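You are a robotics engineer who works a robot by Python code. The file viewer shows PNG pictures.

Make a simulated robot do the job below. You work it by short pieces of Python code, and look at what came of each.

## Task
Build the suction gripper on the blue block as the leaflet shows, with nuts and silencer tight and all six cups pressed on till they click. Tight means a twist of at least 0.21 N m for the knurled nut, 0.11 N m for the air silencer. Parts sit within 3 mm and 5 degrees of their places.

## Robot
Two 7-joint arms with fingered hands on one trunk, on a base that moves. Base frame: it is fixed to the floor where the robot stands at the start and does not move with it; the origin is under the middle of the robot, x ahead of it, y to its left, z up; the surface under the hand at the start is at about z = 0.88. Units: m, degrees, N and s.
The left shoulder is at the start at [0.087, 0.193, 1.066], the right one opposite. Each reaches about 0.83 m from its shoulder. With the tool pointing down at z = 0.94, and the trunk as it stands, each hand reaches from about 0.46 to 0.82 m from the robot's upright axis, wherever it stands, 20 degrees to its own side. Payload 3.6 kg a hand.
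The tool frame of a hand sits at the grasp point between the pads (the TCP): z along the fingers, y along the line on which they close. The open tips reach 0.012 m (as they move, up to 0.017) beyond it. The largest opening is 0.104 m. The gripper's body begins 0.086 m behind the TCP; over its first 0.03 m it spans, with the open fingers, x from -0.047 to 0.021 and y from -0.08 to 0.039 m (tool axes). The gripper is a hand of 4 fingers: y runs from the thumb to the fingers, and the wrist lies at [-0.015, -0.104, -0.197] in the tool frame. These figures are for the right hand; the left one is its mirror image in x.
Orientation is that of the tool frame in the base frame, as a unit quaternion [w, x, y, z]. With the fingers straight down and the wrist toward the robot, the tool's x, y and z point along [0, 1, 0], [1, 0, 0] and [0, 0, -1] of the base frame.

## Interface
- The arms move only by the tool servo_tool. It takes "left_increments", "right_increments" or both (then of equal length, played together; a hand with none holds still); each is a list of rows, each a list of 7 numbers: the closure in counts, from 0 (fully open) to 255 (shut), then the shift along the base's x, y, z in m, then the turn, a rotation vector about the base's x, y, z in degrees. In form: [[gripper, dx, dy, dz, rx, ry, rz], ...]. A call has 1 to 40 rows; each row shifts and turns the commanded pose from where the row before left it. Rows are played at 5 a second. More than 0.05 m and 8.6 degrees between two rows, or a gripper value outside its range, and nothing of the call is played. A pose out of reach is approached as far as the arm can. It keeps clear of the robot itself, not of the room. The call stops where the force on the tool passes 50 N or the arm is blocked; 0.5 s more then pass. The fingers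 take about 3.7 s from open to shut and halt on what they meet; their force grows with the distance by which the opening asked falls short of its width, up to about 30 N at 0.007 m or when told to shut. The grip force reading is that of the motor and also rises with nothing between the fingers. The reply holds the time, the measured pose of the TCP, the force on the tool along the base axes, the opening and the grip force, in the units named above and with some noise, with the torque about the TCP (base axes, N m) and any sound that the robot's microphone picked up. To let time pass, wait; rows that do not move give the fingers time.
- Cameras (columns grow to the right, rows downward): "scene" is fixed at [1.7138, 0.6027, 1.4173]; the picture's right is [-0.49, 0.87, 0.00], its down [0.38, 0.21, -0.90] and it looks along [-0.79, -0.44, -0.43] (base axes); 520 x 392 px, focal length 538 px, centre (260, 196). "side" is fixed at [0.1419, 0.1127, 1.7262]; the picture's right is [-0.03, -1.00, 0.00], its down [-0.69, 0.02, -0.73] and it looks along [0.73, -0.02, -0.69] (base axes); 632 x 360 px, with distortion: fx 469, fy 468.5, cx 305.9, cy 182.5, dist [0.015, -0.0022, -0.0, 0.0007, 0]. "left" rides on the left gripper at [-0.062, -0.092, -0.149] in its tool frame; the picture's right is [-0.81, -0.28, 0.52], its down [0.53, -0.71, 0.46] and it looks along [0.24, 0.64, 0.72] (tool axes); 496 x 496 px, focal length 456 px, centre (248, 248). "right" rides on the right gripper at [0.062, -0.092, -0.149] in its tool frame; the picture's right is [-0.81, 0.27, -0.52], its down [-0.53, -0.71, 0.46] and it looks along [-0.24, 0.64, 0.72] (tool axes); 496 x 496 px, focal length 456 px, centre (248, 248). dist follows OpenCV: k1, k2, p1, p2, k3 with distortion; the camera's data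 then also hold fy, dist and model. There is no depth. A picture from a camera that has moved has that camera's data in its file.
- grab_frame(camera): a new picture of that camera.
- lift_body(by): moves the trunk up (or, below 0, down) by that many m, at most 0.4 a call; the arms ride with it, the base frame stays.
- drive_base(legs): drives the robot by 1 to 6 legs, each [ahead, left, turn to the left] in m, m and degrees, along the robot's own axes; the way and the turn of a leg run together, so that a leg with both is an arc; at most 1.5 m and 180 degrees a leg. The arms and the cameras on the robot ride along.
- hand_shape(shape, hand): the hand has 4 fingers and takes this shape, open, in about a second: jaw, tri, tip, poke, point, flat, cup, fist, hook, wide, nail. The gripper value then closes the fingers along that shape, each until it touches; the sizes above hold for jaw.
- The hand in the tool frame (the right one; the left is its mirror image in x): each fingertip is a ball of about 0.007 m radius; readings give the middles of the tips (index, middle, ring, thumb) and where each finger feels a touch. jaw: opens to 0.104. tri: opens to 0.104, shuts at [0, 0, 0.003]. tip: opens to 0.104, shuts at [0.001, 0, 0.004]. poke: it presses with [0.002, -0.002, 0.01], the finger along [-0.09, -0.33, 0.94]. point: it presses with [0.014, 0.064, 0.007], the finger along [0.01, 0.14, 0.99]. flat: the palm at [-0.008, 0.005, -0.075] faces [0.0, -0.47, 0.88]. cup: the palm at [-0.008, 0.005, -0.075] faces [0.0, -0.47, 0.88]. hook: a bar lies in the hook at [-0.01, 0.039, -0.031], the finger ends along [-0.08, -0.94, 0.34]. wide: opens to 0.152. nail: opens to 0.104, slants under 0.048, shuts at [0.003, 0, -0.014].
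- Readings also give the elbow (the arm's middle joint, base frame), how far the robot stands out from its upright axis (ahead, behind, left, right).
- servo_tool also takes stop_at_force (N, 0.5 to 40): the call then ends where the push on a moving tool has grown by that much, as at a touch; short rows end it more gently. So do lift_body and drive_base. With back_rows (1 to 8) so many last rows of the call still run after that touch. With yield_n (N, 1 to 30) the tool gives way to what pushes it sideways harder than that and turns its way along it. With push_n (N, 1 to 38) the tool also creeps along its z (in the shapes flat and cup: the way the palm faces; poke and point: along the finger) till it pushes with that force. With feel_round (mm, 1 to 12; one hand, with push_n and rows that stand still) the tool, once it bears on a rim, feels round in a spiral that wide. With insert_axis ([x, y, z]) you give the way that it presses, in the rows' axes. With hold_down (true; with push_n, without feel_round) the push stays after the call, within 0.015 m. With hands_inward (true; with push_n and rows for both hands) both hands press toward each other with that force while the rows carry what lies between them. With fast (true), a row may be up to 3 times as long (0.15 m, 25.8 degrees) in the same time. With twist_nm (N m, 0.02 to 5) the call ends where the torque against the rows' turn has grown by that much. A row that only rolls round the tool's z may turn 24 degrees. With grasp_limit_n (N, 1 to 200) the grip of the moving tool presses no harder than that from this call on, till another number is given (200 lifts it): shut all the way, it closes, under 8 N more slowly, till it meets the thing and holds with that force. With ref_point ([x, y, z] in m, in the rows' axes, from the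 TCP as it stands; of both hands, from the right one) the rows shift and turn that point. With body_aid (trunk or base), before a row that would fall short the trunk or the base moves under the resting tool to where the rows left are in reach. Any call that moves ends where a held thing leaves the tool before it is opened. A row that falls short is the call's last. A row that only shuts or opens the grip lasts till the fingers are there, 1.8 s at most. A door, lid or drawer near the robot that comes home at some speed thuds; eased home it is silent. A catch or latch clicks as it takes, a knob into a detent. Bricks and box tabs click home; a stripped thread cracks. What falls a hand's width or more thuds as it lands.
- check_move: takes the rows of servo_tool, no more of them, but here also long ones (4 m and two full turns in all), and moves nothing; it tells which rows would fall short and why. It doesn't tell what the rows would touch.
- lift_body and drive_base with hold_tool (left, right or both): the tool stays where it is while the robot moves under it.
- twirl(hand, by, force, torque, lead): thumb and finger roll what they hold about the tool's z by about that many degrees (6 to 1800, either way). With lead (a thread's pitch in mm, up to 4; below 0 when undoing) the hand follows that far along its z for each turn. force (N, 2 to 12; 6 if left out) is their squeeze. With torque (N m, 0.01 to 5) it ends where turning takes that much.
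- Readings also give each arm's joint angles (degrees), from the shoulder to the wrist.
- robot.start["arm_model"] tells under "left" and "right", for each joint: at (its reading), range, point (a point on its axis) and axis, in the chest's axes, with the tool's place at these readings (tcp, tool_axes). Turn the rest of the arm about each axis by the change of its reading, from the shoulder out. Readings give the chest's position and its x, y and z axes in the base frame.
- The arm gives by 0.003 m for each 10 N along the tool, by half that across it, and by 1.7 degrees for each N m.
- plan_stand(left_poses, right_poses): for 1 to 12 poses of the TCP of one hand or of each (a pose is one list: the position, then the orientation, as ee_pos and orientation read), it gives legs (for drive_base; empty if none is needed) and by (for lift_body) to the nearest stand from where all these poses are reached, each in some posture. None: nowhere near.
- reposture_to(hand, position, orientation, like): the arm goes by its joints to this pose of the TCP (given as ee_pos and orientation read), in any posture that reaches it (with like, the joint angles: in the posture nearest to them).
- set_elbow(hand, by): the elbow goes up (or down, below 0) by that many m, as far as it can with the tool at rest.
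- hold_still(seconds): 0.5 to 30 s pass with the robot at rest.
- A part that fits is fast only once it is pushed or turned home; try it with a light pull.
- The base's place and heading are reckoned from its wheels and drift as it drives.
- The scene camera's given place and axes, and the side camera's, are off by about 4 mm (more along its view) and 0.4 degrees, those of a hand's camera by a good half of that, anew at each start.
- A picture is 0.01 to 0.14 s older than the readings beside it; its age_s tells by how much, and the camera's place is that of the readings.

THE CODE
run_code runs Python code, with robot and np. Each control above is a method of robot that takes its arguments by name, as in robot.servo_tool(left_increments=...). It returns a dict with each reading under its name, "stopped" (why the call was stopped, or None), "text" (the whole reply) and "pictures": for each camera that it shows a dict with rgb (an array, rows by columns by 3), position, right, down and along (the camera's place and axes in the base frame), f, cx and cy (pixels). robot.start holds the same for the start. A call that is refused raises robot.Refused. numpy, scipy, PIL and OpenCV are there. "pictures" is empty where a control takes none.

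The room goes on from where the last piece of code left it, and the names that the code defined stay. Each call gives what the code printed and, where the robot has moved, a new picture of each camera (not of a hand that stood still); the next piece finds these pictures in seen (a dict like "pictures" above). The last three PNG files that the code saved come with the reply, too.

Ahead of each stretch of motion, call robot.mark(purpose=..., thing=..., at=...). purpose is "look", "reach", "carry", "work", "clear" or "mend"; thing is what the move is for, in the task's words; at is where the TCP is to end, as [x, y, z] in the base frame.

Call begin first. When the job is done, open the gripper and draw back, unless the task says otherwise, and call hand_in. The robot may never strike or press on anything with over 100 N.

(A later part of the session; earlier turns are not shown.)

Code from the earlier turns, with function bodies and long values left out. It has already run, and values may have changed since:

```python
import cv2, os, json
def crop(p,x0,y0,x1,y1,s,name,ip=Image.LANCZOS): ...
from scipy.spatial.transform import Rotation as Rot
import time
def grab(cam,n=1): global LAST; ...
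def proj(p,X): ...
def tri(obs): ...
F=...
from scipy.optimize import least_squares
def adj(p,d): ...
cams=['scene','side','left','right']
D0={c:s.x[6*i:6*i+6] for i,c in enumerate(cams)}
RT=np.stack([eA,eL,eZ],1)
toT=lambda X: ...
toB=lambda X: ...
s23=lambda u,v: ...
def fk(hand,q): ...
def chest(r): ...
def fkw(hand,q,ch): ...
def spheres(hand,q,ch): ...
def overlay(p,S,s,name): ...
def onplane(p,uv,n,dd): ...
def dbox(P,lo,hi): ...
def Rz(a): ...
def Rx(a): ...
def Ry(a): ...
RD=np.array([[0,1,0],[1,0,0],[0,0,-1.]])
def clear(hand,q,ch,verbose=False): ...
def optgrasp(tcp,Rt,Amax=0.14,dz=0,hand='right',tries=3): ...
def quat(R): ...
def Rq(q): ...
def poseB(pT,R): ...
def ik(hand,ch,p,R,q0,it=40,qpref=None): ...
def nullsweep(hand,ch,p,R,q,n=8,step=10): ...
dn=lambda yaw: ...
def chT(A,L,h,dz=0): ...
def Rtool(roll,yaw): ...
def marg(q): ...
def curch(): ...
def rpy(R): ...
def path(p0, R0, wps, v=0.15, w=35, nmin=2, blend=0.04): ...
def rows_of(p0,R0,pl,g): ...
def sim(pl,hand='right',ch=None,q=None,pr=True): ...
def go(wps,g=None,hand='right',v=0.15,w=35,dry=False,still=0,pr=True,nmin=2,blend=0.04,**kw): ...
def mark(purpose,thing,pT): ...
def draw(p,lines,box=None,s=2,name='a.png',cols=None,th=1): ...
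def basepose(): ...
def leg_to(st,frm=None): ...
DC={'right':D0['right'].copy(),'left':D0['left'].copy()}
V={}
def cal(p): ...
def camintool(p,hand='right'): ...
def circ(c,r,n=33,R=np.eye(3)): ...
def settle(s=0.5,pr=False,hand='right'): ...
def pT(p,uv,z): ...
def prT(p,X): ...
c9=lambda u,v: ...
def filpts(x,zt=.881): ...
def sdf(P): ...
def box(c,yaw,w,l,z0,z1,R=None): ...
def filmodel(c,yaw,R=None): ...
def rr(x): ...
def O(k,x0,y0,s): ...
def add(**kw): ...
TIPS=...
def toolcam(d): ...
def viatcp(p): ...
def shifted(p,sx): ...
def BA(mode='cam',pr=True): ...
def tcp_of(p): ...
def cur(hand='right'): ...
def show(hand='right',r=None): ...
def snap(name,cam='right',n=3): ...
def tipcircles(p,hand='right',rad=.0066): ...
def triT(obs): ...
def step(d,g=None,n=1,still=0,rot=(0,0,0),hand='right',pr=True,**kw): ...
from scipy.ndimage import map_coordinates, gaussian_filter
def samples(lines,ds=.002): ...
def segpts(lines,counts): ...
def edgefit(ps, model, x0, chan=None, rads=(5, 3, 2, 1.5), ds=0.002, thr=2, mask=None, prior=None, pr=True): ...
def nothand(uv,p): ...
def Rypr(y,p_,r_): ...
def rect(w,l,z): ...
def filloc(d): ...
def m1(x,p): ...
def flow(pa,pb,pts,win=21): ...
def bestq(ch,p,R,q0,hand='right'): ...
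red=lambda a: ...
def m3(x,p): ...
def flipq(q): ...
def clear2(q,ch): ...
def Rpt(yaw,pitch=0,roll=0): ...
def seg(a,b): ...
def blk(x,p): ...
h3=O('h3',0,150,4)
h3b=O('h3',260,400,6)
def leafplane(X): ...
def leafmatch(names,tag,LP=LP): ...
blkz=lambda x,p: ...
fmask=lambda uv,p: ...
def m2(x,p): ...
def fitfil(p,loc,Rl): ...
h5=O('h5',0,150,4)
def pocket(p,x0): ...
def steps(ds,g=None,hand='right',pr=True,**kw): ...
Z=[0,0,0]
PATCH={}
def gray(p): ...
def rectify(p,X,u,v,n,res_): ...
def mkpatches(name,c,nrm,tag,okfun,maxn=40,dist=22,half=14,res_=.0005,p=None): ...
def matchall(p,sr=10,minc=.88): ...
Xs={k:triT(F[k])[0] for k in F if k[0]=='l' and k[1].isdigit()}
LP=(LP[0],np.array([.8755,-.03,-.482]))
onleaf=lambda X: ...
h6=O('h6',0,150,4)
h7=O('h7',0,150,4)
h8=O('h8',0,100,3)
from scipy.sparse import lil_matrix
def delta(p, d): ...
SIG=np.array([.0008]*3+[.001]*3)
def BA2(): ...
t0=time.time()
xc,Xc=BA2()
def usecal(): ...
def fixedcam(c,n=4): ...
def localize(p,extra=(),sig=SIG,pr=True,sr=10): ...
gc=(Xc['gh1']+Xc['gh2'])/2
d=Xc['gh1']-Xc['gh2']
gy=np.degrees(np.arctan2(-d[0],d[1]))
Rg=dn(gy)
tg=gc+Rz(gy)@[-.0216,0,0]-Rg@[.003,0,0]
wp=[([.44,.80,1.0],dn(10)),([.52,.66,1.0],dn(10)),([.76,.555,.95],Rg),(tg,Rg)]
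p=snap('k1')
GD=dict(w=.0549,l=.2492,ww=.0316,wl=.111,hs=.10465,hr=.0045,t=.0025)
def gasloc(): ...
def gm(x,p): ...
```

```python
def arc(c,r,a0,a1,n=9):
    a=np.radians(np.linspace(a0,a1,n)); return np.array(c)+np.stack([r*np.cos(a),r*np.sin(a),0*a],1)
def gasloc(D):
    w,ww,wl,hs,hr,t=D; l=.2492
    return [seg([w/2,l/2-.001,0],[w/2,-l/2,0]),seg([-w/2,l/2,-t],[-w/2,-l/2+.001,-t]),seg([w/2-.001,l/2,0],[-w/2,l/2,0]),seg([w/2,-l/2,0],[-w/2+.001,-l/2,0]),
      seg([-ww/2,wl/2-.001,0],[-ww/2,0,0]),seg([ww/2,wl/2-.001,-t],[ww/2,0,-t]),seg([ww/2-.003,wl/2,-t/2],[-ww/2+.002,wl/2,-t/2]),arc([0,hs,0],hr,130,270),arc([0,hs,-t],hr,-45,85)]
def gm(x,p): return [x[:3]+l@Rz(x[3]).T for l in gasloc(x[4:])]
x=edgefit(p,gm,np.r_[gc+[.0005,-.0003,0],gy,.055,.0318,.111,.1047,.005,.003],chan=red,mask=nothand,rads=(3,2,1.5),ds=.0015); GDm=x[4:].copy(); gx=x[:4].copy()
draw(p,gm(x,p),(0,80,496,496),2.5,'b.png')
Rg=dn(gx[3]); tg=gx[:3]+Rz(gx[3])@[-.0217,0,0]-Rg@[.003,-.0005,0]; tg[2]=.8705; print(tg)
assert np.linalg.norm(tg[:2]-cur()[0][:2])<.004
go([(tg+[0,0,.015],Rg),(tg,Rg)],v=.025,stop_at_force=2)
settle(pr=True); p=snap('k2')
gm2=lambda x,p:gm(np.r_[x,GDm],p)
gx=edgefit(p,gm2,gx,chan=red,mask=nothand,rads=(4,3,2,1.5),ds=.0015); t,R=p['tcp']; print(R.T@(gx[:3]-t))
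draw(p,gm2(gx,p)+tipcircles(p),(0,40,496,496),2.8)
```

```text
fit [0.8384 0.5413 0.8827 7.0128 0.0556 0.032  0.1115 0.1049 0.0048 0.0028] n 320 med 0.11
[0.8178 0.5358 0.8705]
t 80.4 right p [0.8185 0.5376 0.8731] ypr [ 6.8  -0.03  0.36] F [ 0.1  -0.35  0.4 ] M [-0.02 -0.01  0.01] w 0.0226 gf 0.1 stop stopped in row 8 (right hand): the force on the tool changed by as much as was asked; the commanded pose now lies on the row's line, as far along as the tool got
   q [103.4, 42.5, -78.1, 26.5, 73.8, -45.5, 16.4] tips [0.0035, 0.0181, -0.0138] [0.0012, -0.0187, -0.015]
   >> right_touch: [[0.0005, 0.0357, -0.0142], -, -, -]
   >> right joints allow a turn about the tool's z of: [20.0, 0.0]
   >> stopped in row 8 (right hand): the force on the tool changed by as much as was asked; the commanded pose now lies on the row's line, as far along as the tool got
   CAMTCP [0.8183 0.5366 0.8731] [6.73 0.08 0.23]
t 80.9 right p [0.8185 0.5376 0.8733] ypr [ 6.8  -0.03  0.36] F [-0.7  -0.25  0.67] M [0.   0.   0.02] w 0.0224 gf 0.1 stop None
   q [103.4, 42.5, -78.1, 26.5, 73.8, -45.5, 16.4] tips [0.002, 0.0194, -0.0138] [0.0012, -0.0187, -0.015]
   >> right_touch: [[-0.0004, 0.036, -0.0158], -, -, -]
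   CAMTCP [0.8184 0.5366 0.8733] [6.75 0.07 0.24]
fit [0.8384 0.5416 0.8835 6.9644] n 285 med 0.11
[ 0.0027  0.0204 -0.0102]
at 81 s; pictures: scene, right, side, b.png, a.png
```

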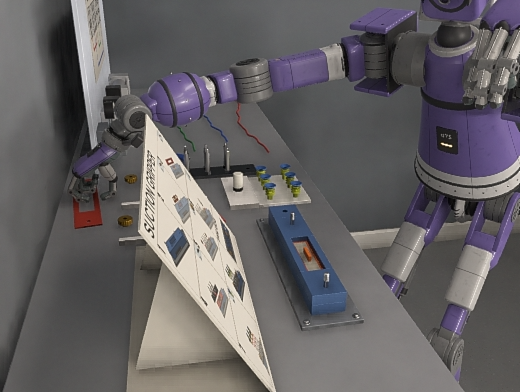

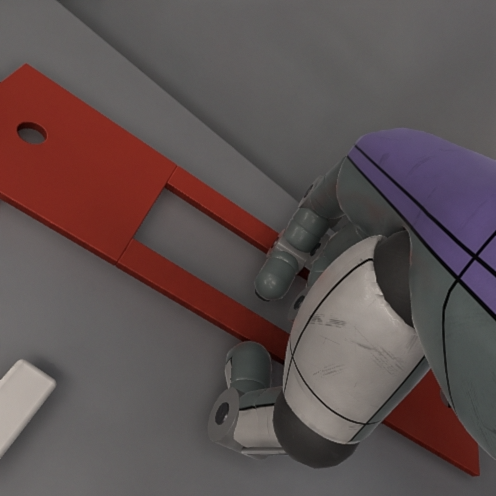

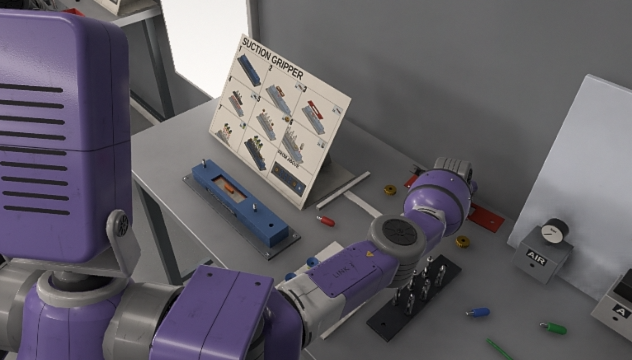

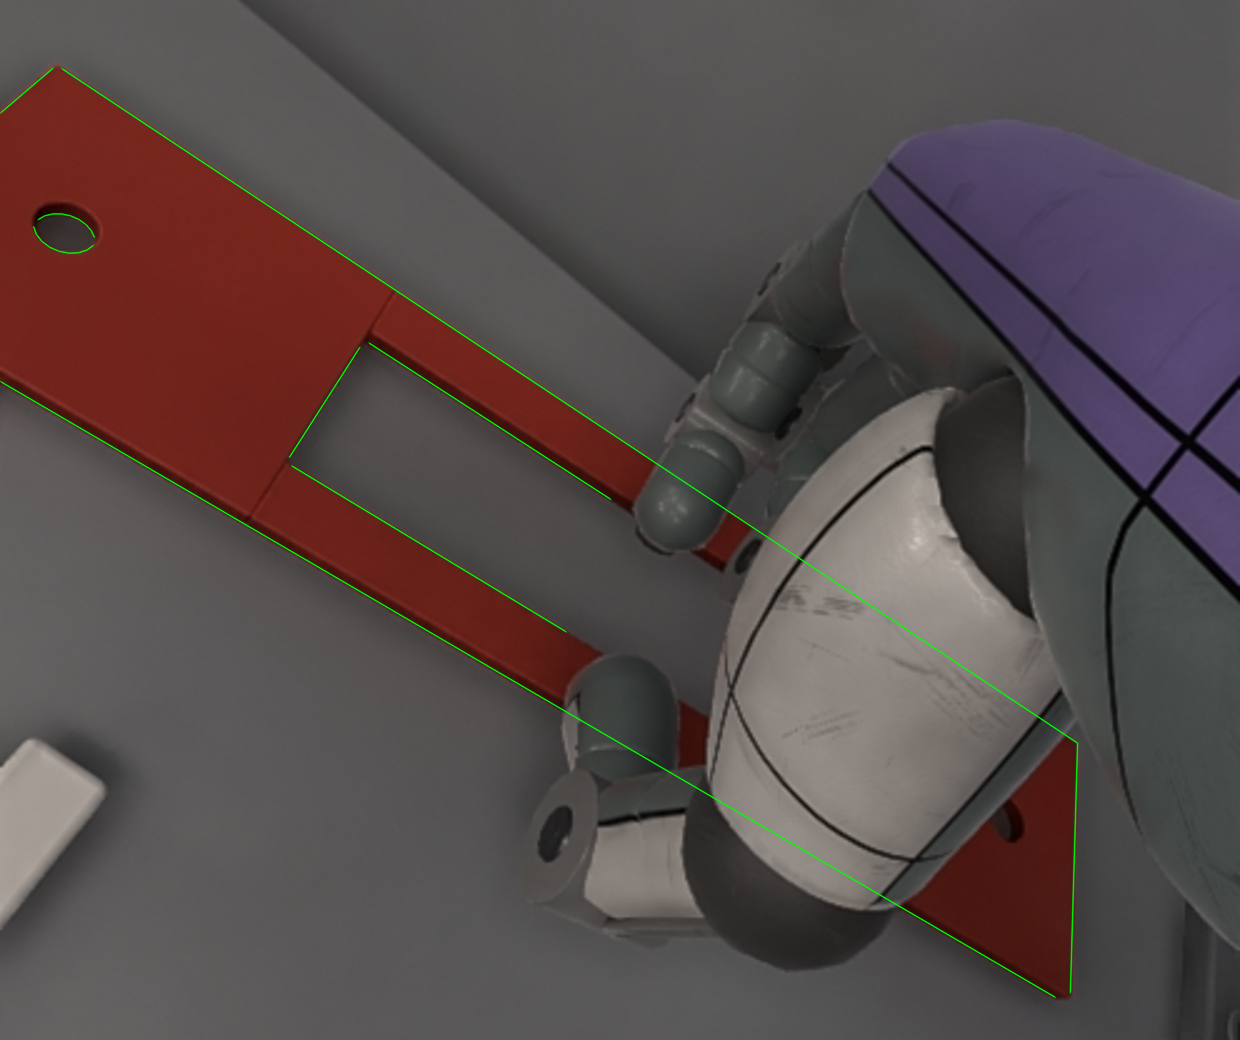

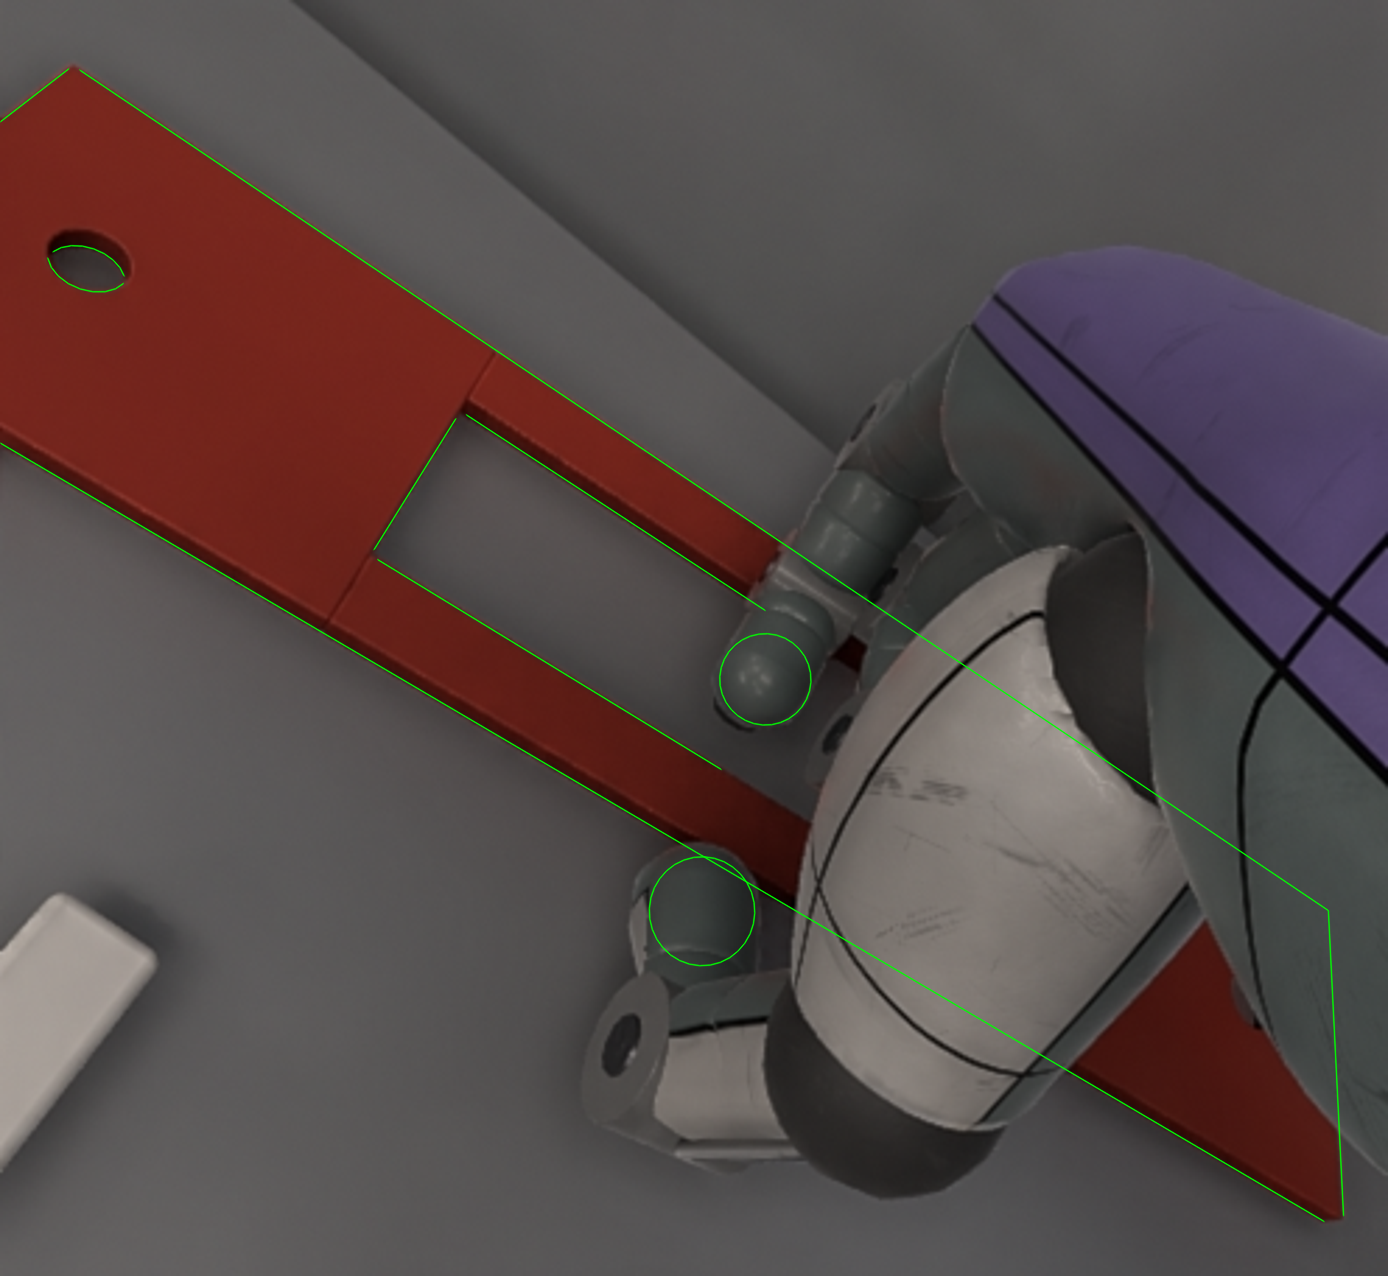

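```python
steps([Z]*3,push_n=3)
steps([Z]*6,g=255,grasp_limit_n=5,push_n=3)
p=snap('k3')
def gm6(x,p): return [x[:3]+l@Rypr(*x[3:6]).T for l in gasloc(GDm)]
g6=edgefit(p,gm6,np.r_[gx,0,0],chan=red,mask=nothand,rads=(8,5,3,2,1.5),ds=.0015); t,R=p['tcp']; print(R.T@(g6[:3]-t))
draw(p,gm6(g6,p)+tipcircles(p),(0,40,496,496),2.8)
ps=fixedcam('scene'); crop(ps,55,130,145,240,8,'b.png')
```

```text
t 81.8 right p [0.8179 0.5371 0.8731] ypr [ 6.65 -0.03  0.36] F [-1.28 -0.04  1.84] M [ 0.03 -0.15  0.  ] w 0.0228 gf 0.1 stop None
   q [103.4, 41.9, -77.8, 25.4, 74.0, -45.2, 15.6] tips [0.0027, 0.0177, -0.0148] [0.0012, -0.0187, -0.015]
   >> right_touch: [[0.0003, 0.0346, -0.0114], -, -, -]
   >> right joints allow a turn about the tool's z of: [20.0, 0.0]
   CAMTCP [0.8186 0.5361 0.8722] [ 6.72 -0.13  0.21]
t 84.5 right p [0.8177 0.5378 0.8745] ypr [ 6.8  -0.03  0.36] F [-0.89 -0.18  3.62] M [ 0.04 -0.    0.01] w 0.007 gf 4.7 stop None
   q [103.4, 42.2, -77.9, 25.9, 73.9, -45.5, 15.9] tips [0.0046, 0.0075, -0.0143] [0.0031, -0.0154, -0.0151]
   >> right_touch: [[0.0001, 0.0036, -0.0089], -, -, [0.0012, -0.0095, -0.0092]]
   >> right joints allow a turn about the tool's z of: [20.0, 0.0]
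   CAMTCP [0.8177 0.536  0.8738] [6.79 0.03 0.25]
fit [0.8362 0.5413 0.8837 6.7167 0.0018 0.1168] n 281 med 0.12
[ 0.0031  0.019  -0.0099]
at 85 s; pictures: scene, right, side, a.png, b.png
```

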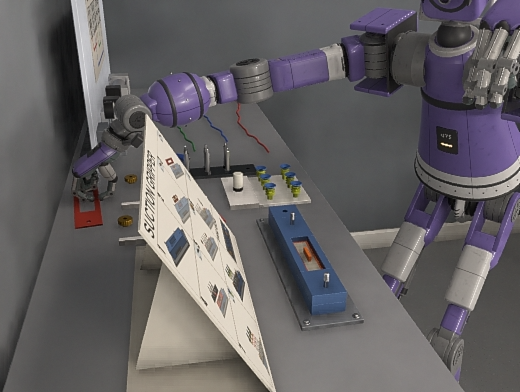

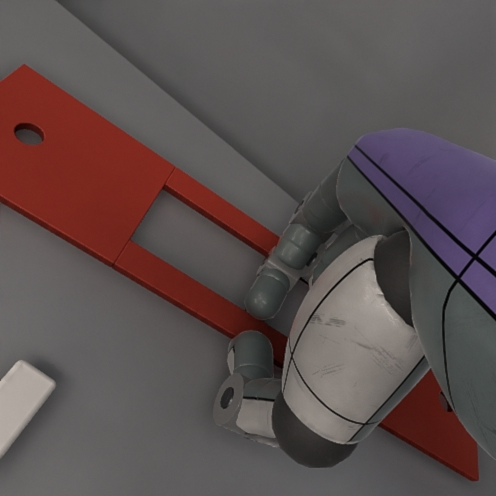

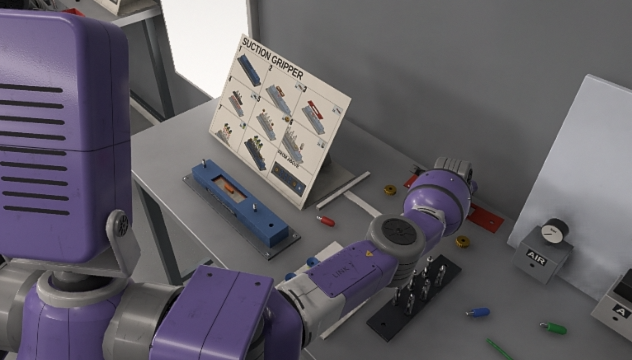

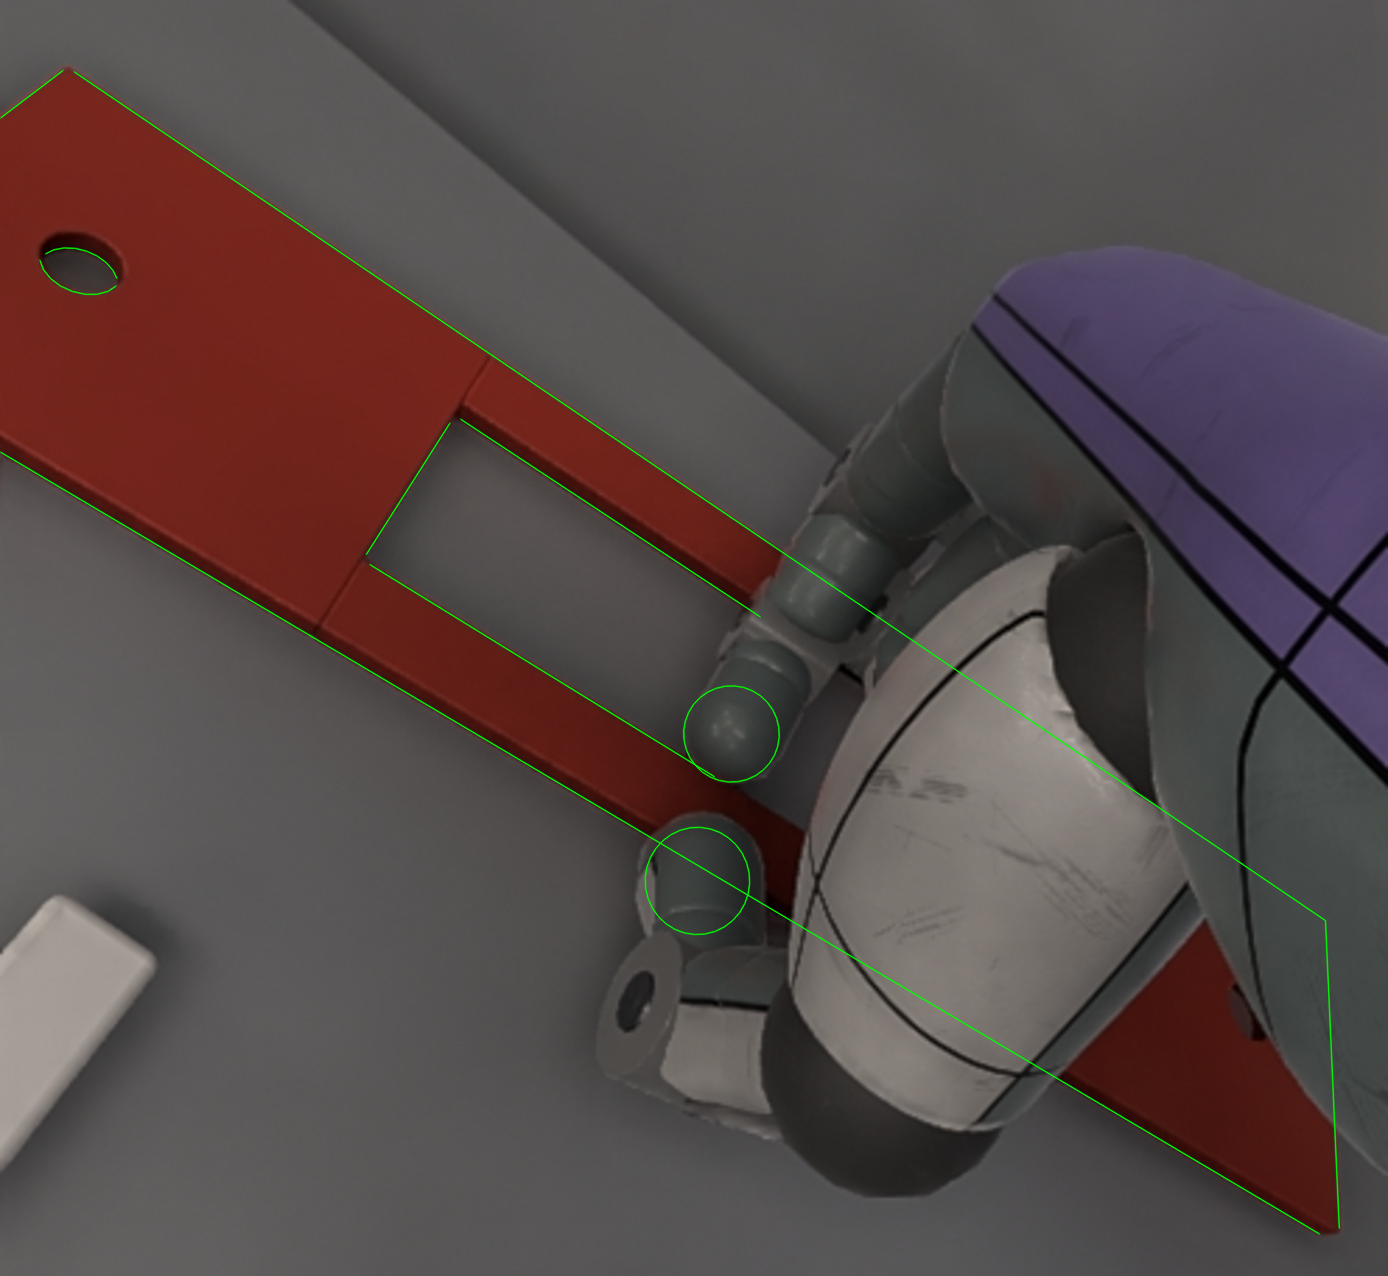

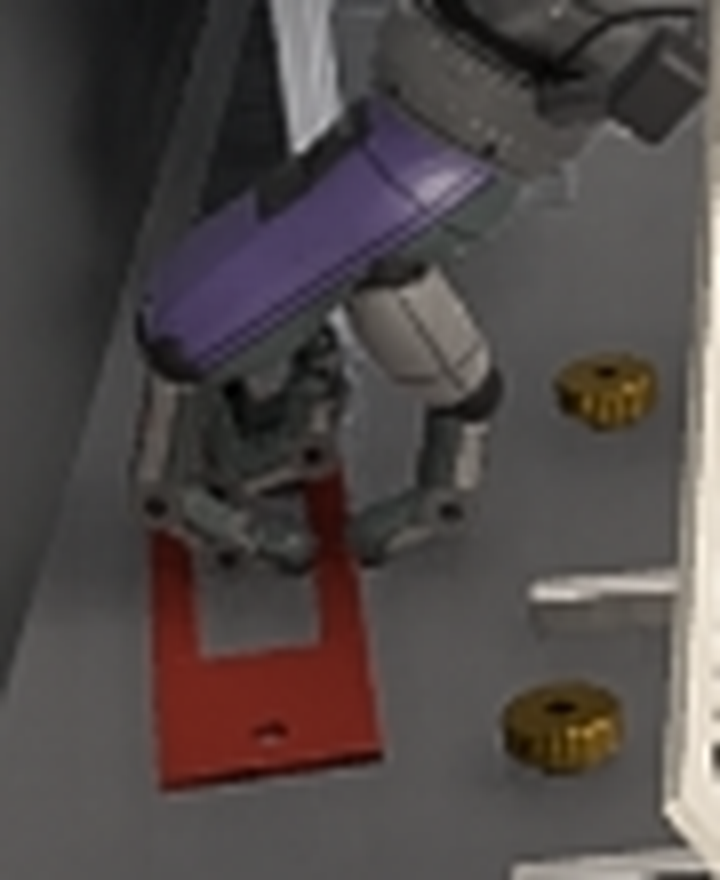

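```python
def inhand(p,x): t,R=p['tcp']; return R.T@(x[:3]-t),R.T@Rypr(*x[3:6])
def predict(p,loc,Rl): t,R=p['tcp']; return np.r_[t+R@loc,Rot.from_matrix(R@Rl).as_euler('ZYX',degrees=True)]
loc,Rl=inhand(p,g6)
mark('carry','red gasket',[.41,.918,.92])
steps([[0,0,.004],[0,0,.008],[0,0,.008],Z,Z])
p=snap('k4'); g6=edgefit(p,gm6,predict(p,loc,Rl),chan=red,mask=nothand,rads=(12,8,5,3,2,1.5),ds=.0015); loc,Rl=inhand(p,g6); print(loc)
draw(p,gm6(g6,p)+tipcircles(p),(0,40,496,496),2.4)
ps=fixedcam('scene'); crop(ps,55,130,145,240,8,'b.png')
```

```text
t 85.6 right p [0.8192 0.5372 0.8917] ypr [6.8  0.16 0.2 ] F [ 0.2   0.13 -0.52] M [ 0.    0.   -0.01] w 0.0062 gf 5.0 stop None
   q [105.1, 43.9, -78.0, 29.2, 72.5, -47.8, 17.7] tips [0.0045, 0.0089, -0.0129] [0.0028, -0.0142, -0.0147]
   >> right_touch: [[0.0019, 0.0031, -0.0075], -, -, [0.0, -0.009, -0.0079]]
   >> right joints allow a turn about the tool's z of: [30.0, -10.0]
   CAMTCP [0.8188 0.5359 0.8921] [6.65 0.06 0.27]
fit [ 0.8377  0.5407  0.8996  5.3818  4.3521 -3.847 ] n 272 med 0.11
[ 0.0026  0.0193 -0.0075]
at 86 s; pictures: scene, right, side, a.png, b.png
```

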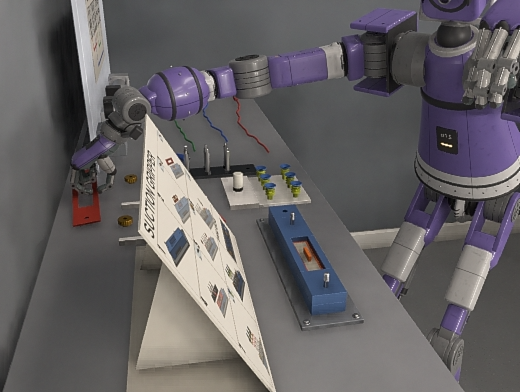

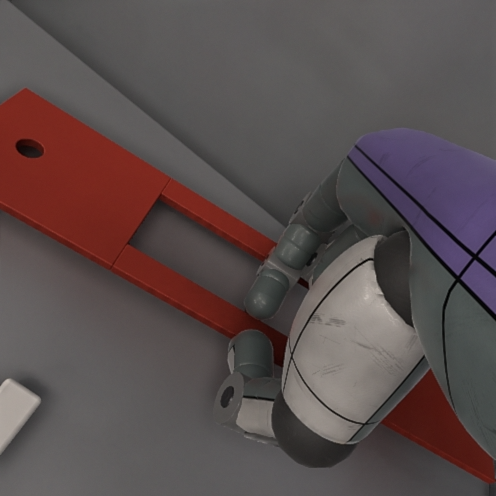

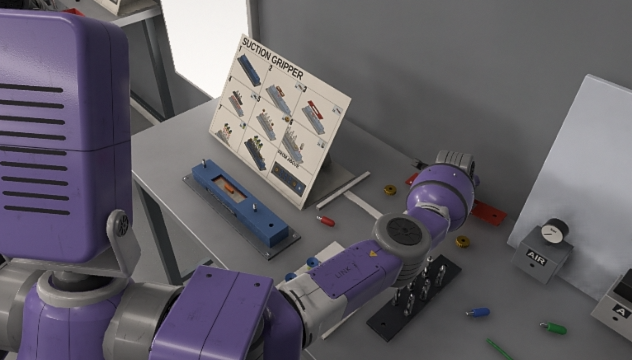

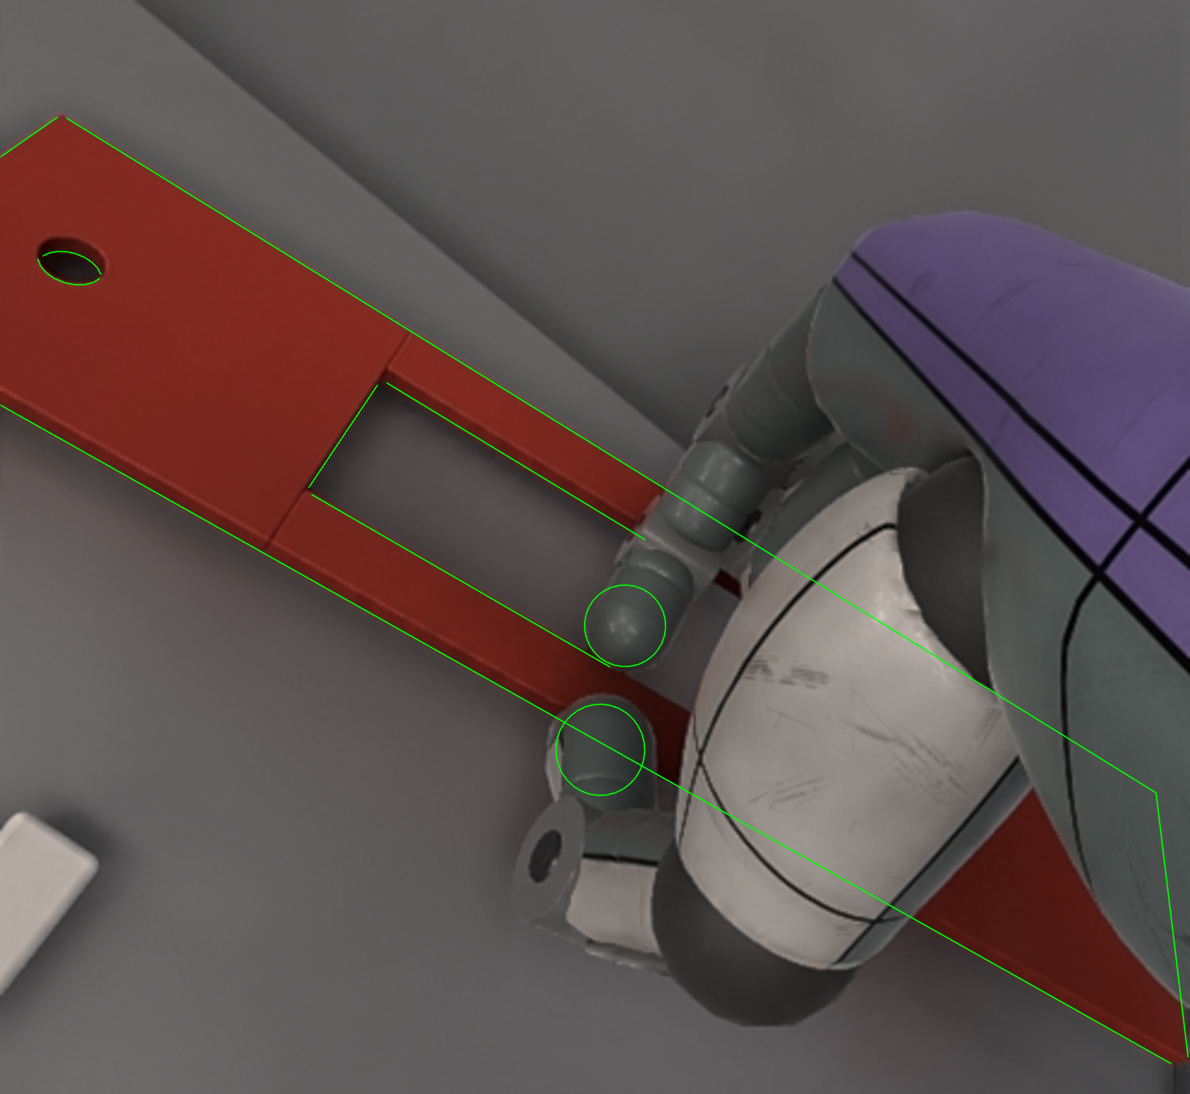

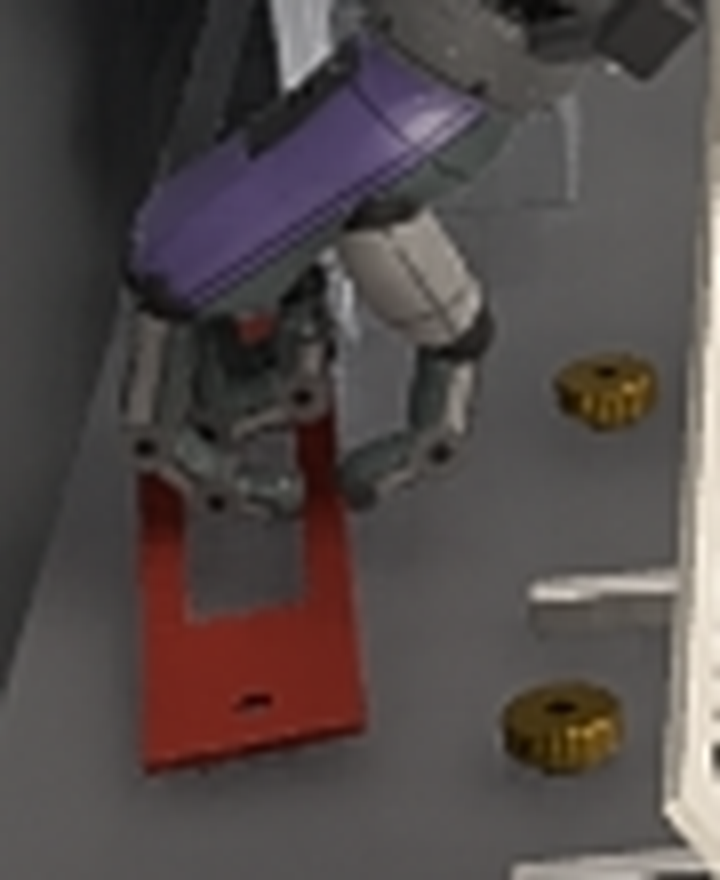

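```python
steps([Z]*8,g=255,grasp_limit_n=9)
def fitgas(p,rads=(8,5,3,2,1.5)):
    global loc,Rl
    g6=edgefit(p,gm6,predict(p,loc,Rl),chan=red,mask=nothand,rads=rads,ds=.0015); loc,Rl=inhand(p,g6); print('  in hand',loc,Rot.from_matrix(RD@Rl).as_euler('ZYX',degrees=True).round(2)); return g6
p=snap('k5'); g6=fitgas(p); settle(3,pr=True); p=snap('k5'); g6=fitgas(p)
```

```text
t 87.3 right p [0.8192 0.5372 0.8916] ypr [6.8  0.12 0.3 ] F [ 0.19 -0.15 -0.4 ] M [ 0.03  0.01 -0.02] w 0.0048 gf 9.1 stop None
   q [105.1, 43.9, -78.0, 29.1, 72.5, -47.8, 17.6] tips [0.0057, 0.0076, -0.0133] [0.0034, -0.0138, -0.0136]
   >> right_touch: [[0.0022, 0.0029, -0.007], -, -, [0.0032, -0.0085, -0.0079]]
   >> right joints allow a turn about the tool's z of: [30.0, -10.0]
   CAMTCP [0.8187 0.5359 0.892 ] [6.65 0.07 0.29]
fit [  0.834    0.5454   0.9011   0.1337  -0.6451 -18.0943] n 152 med 0.14
  in hand [ 0.0077  0.0162 -0.0091] [ -6.51  -0.75 -18.38]
t 90.3 right p [0.8191 0.5372 0.8916] ypr [6.8  0.12 0.3 ] F [ 0.2   0.13 -0.54] M [-0.04  0.05  0.01] w 0.0042 gf 9.0 stop None
   q [105.1, 43.9, -78.0, 29.1, 72.5, -47.8, 17.6] tips [0.0057, 0.0076, -0.0133] [0.0034, -0.0138, -0.0136]
   >> right_touch: [[0.0027, 0.0022, -0.0074], -, -, [0.0012, -0.0092, -0.0079]]
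   CAMTCP [0.8187 0.5359 0.892 ] [6.65 0.07 0.29]
fit [ 0.8352  0.5438  0.902  10.448   3.6462 -4.9807] n 249 med 0.12
  in hand [ 0.006   0.0172 -0.01  ] [ 3.78  3.59 -5.28]
at 90 s; pictures: scene, side
```

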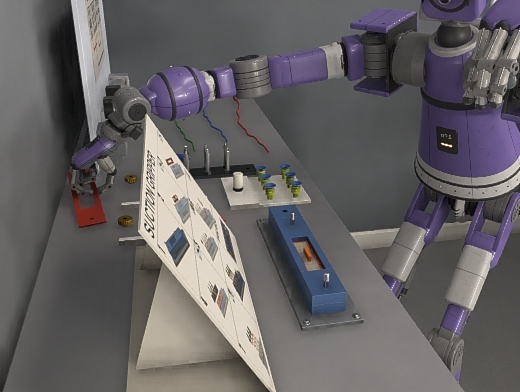

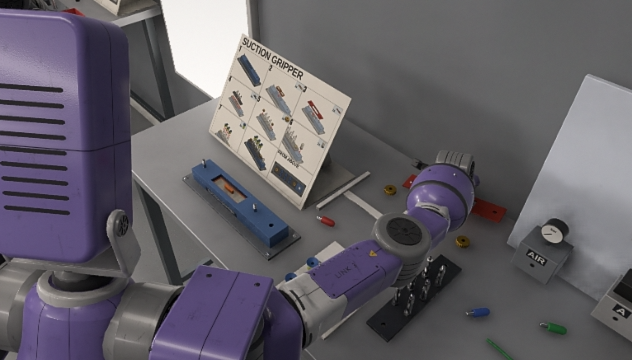

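```python
g6=fitgas(p); settle(3); p=snap('k6'); g6=fitgas(p); show()
draw(p,gm6(g6,p)+tipcircles(p),(0,40,496,496),2.4)
```

```text
fit [ 0.8352  0.5438  0.902  10.4472  3.6327 -4.9848] n 249 med 0.12
  in hand [ 0.006   0.0173 -0.01  ] [ 3.78  3.58 -5.28]
fit [ 0.8347  0.5434  0.9028  9.106   3.602  -4.6921] n 250 med 0.12
  in hand [ 0.0057  0.0168 -0.0108] [ 2.44  3.54 -4.99]
t 93.3 right p [0.8191 0.5372 0.8916] ypr [6.65 0.12 0.3 ] F [-0.13  0.1  -0.48] M [-0.01  0.01 -0.04] w 0.0042 gf 8.4 stop None
   q [105.1, 43.9, -78.0, 29.1, 72.5, -47.8, 17.6] tips [0.0057, 0.0076, -0.0133] [0.0036, -0.0138, -0.0143]
   >> right_touch: [[0.0048, 0.0036, -0.0068], -, -, [0.0024, -0.0086, -0.007]]
   CAMTCP [0.8187 0.5359 0.892 ] [6.65 0.07 0.29]
at 93 s; pictures: scene, side, a.png
```

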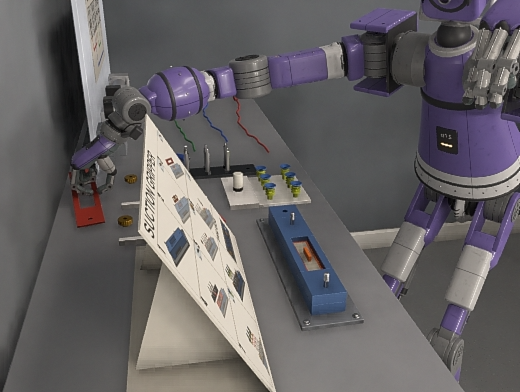

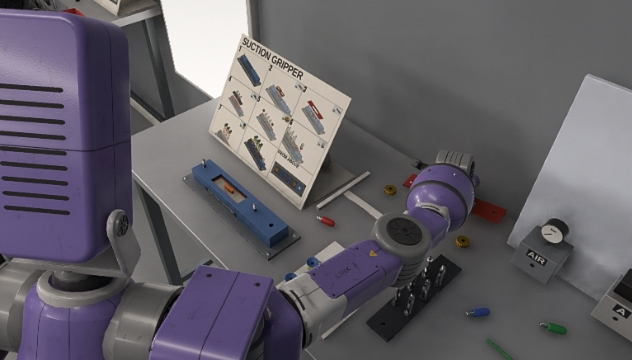

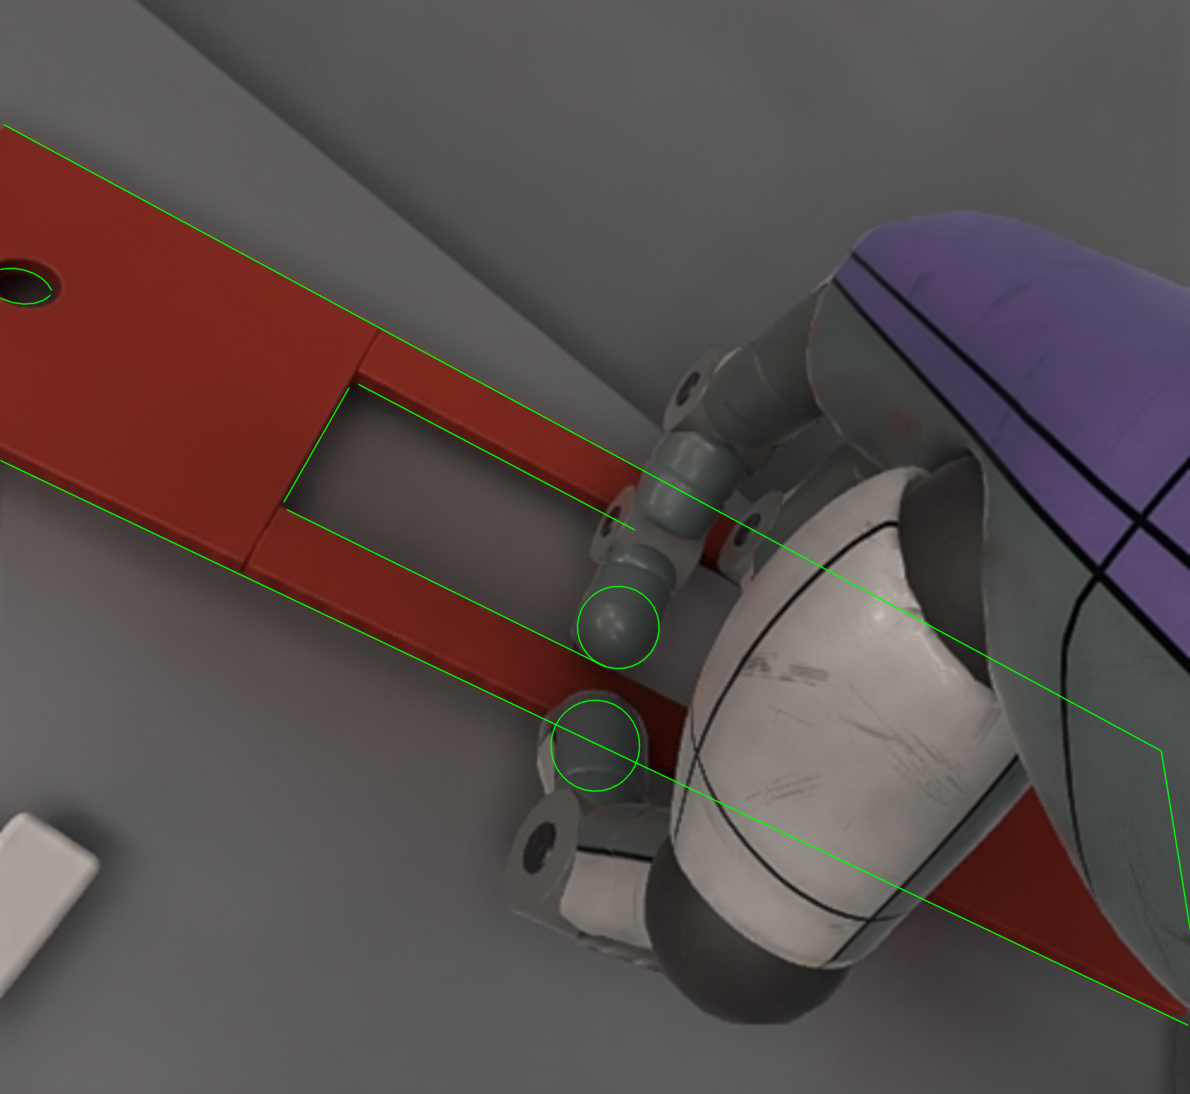

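```python
def fitgas(p,rads=(3,2,1.5),pr=True):
    global loc,Rl
    from scipy.ndimage import distance_transform_edt as edt
    a=p['rgb']; m=((a[...,0]-a[...,1])/(a.sum(2)+20)>.22)&(a[...,1]<.45*a[...,0]); sd_=np.where(m,-edt(m)+.5,edt(~m)-.5)
    x=predict(p,loc,Rl); cnt=[max(1,int(np.linalg.norm(b-a_)/.0015)) for l in gm6(x,p) for a_,b in zip(l[:-1],l[1:])]
    for it in range(3):
        uv=prT(p,segpts(gm6(x,p),cnt)[0]); ok=nothand(uv,p)&(uv.min(1)>3)&(uv.max(1)<493)
        x=least_squares(lambda x:map_coordinates(sd_,(prT(p,segpts(gm6(x,p),cnt)[0])[ok]-.5).T[::-1],order=1,mode='nearest'),x,loss='soft_l1',f_scale=2,x_scale='jac').x
    g6=edgefit(p,gm6,x,chan=red,mask=nothand,rads=rads,ds=.0015,pr=pr); loc,Rl=inhand(p,g6)
    if pr: print('  in hand',loc,Rot.from_matrix(RD@Rl).as_euler('ZYX',degrees=True).round(2))
    return g6
fitgas(cal(V['k5'])); g6=fitgas(p)
draw(p,gm6(g6,p),(0,40,496,496),2.4); draw(p,gm6(g6,p),(370,360,496,496),7,'b.png')
```

```text
fit [ 0.8351  0.5438  0.9022 10.455   3.7288 -4.9675] n 248 med 0.12
  in hand [ 0.006   0.0171 -0.0102] [ 3.79  3.67 -5.27]
fit [ 0.8347  0.5434  0.9028  9.113   3.6167 -4.6775] n 250 med 0.12
  in hand [ 0.0057  0.0167 -0.0108] [ 2.45  3.56 -4.97]
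at 93 s; pictures: a.png, b.png
```

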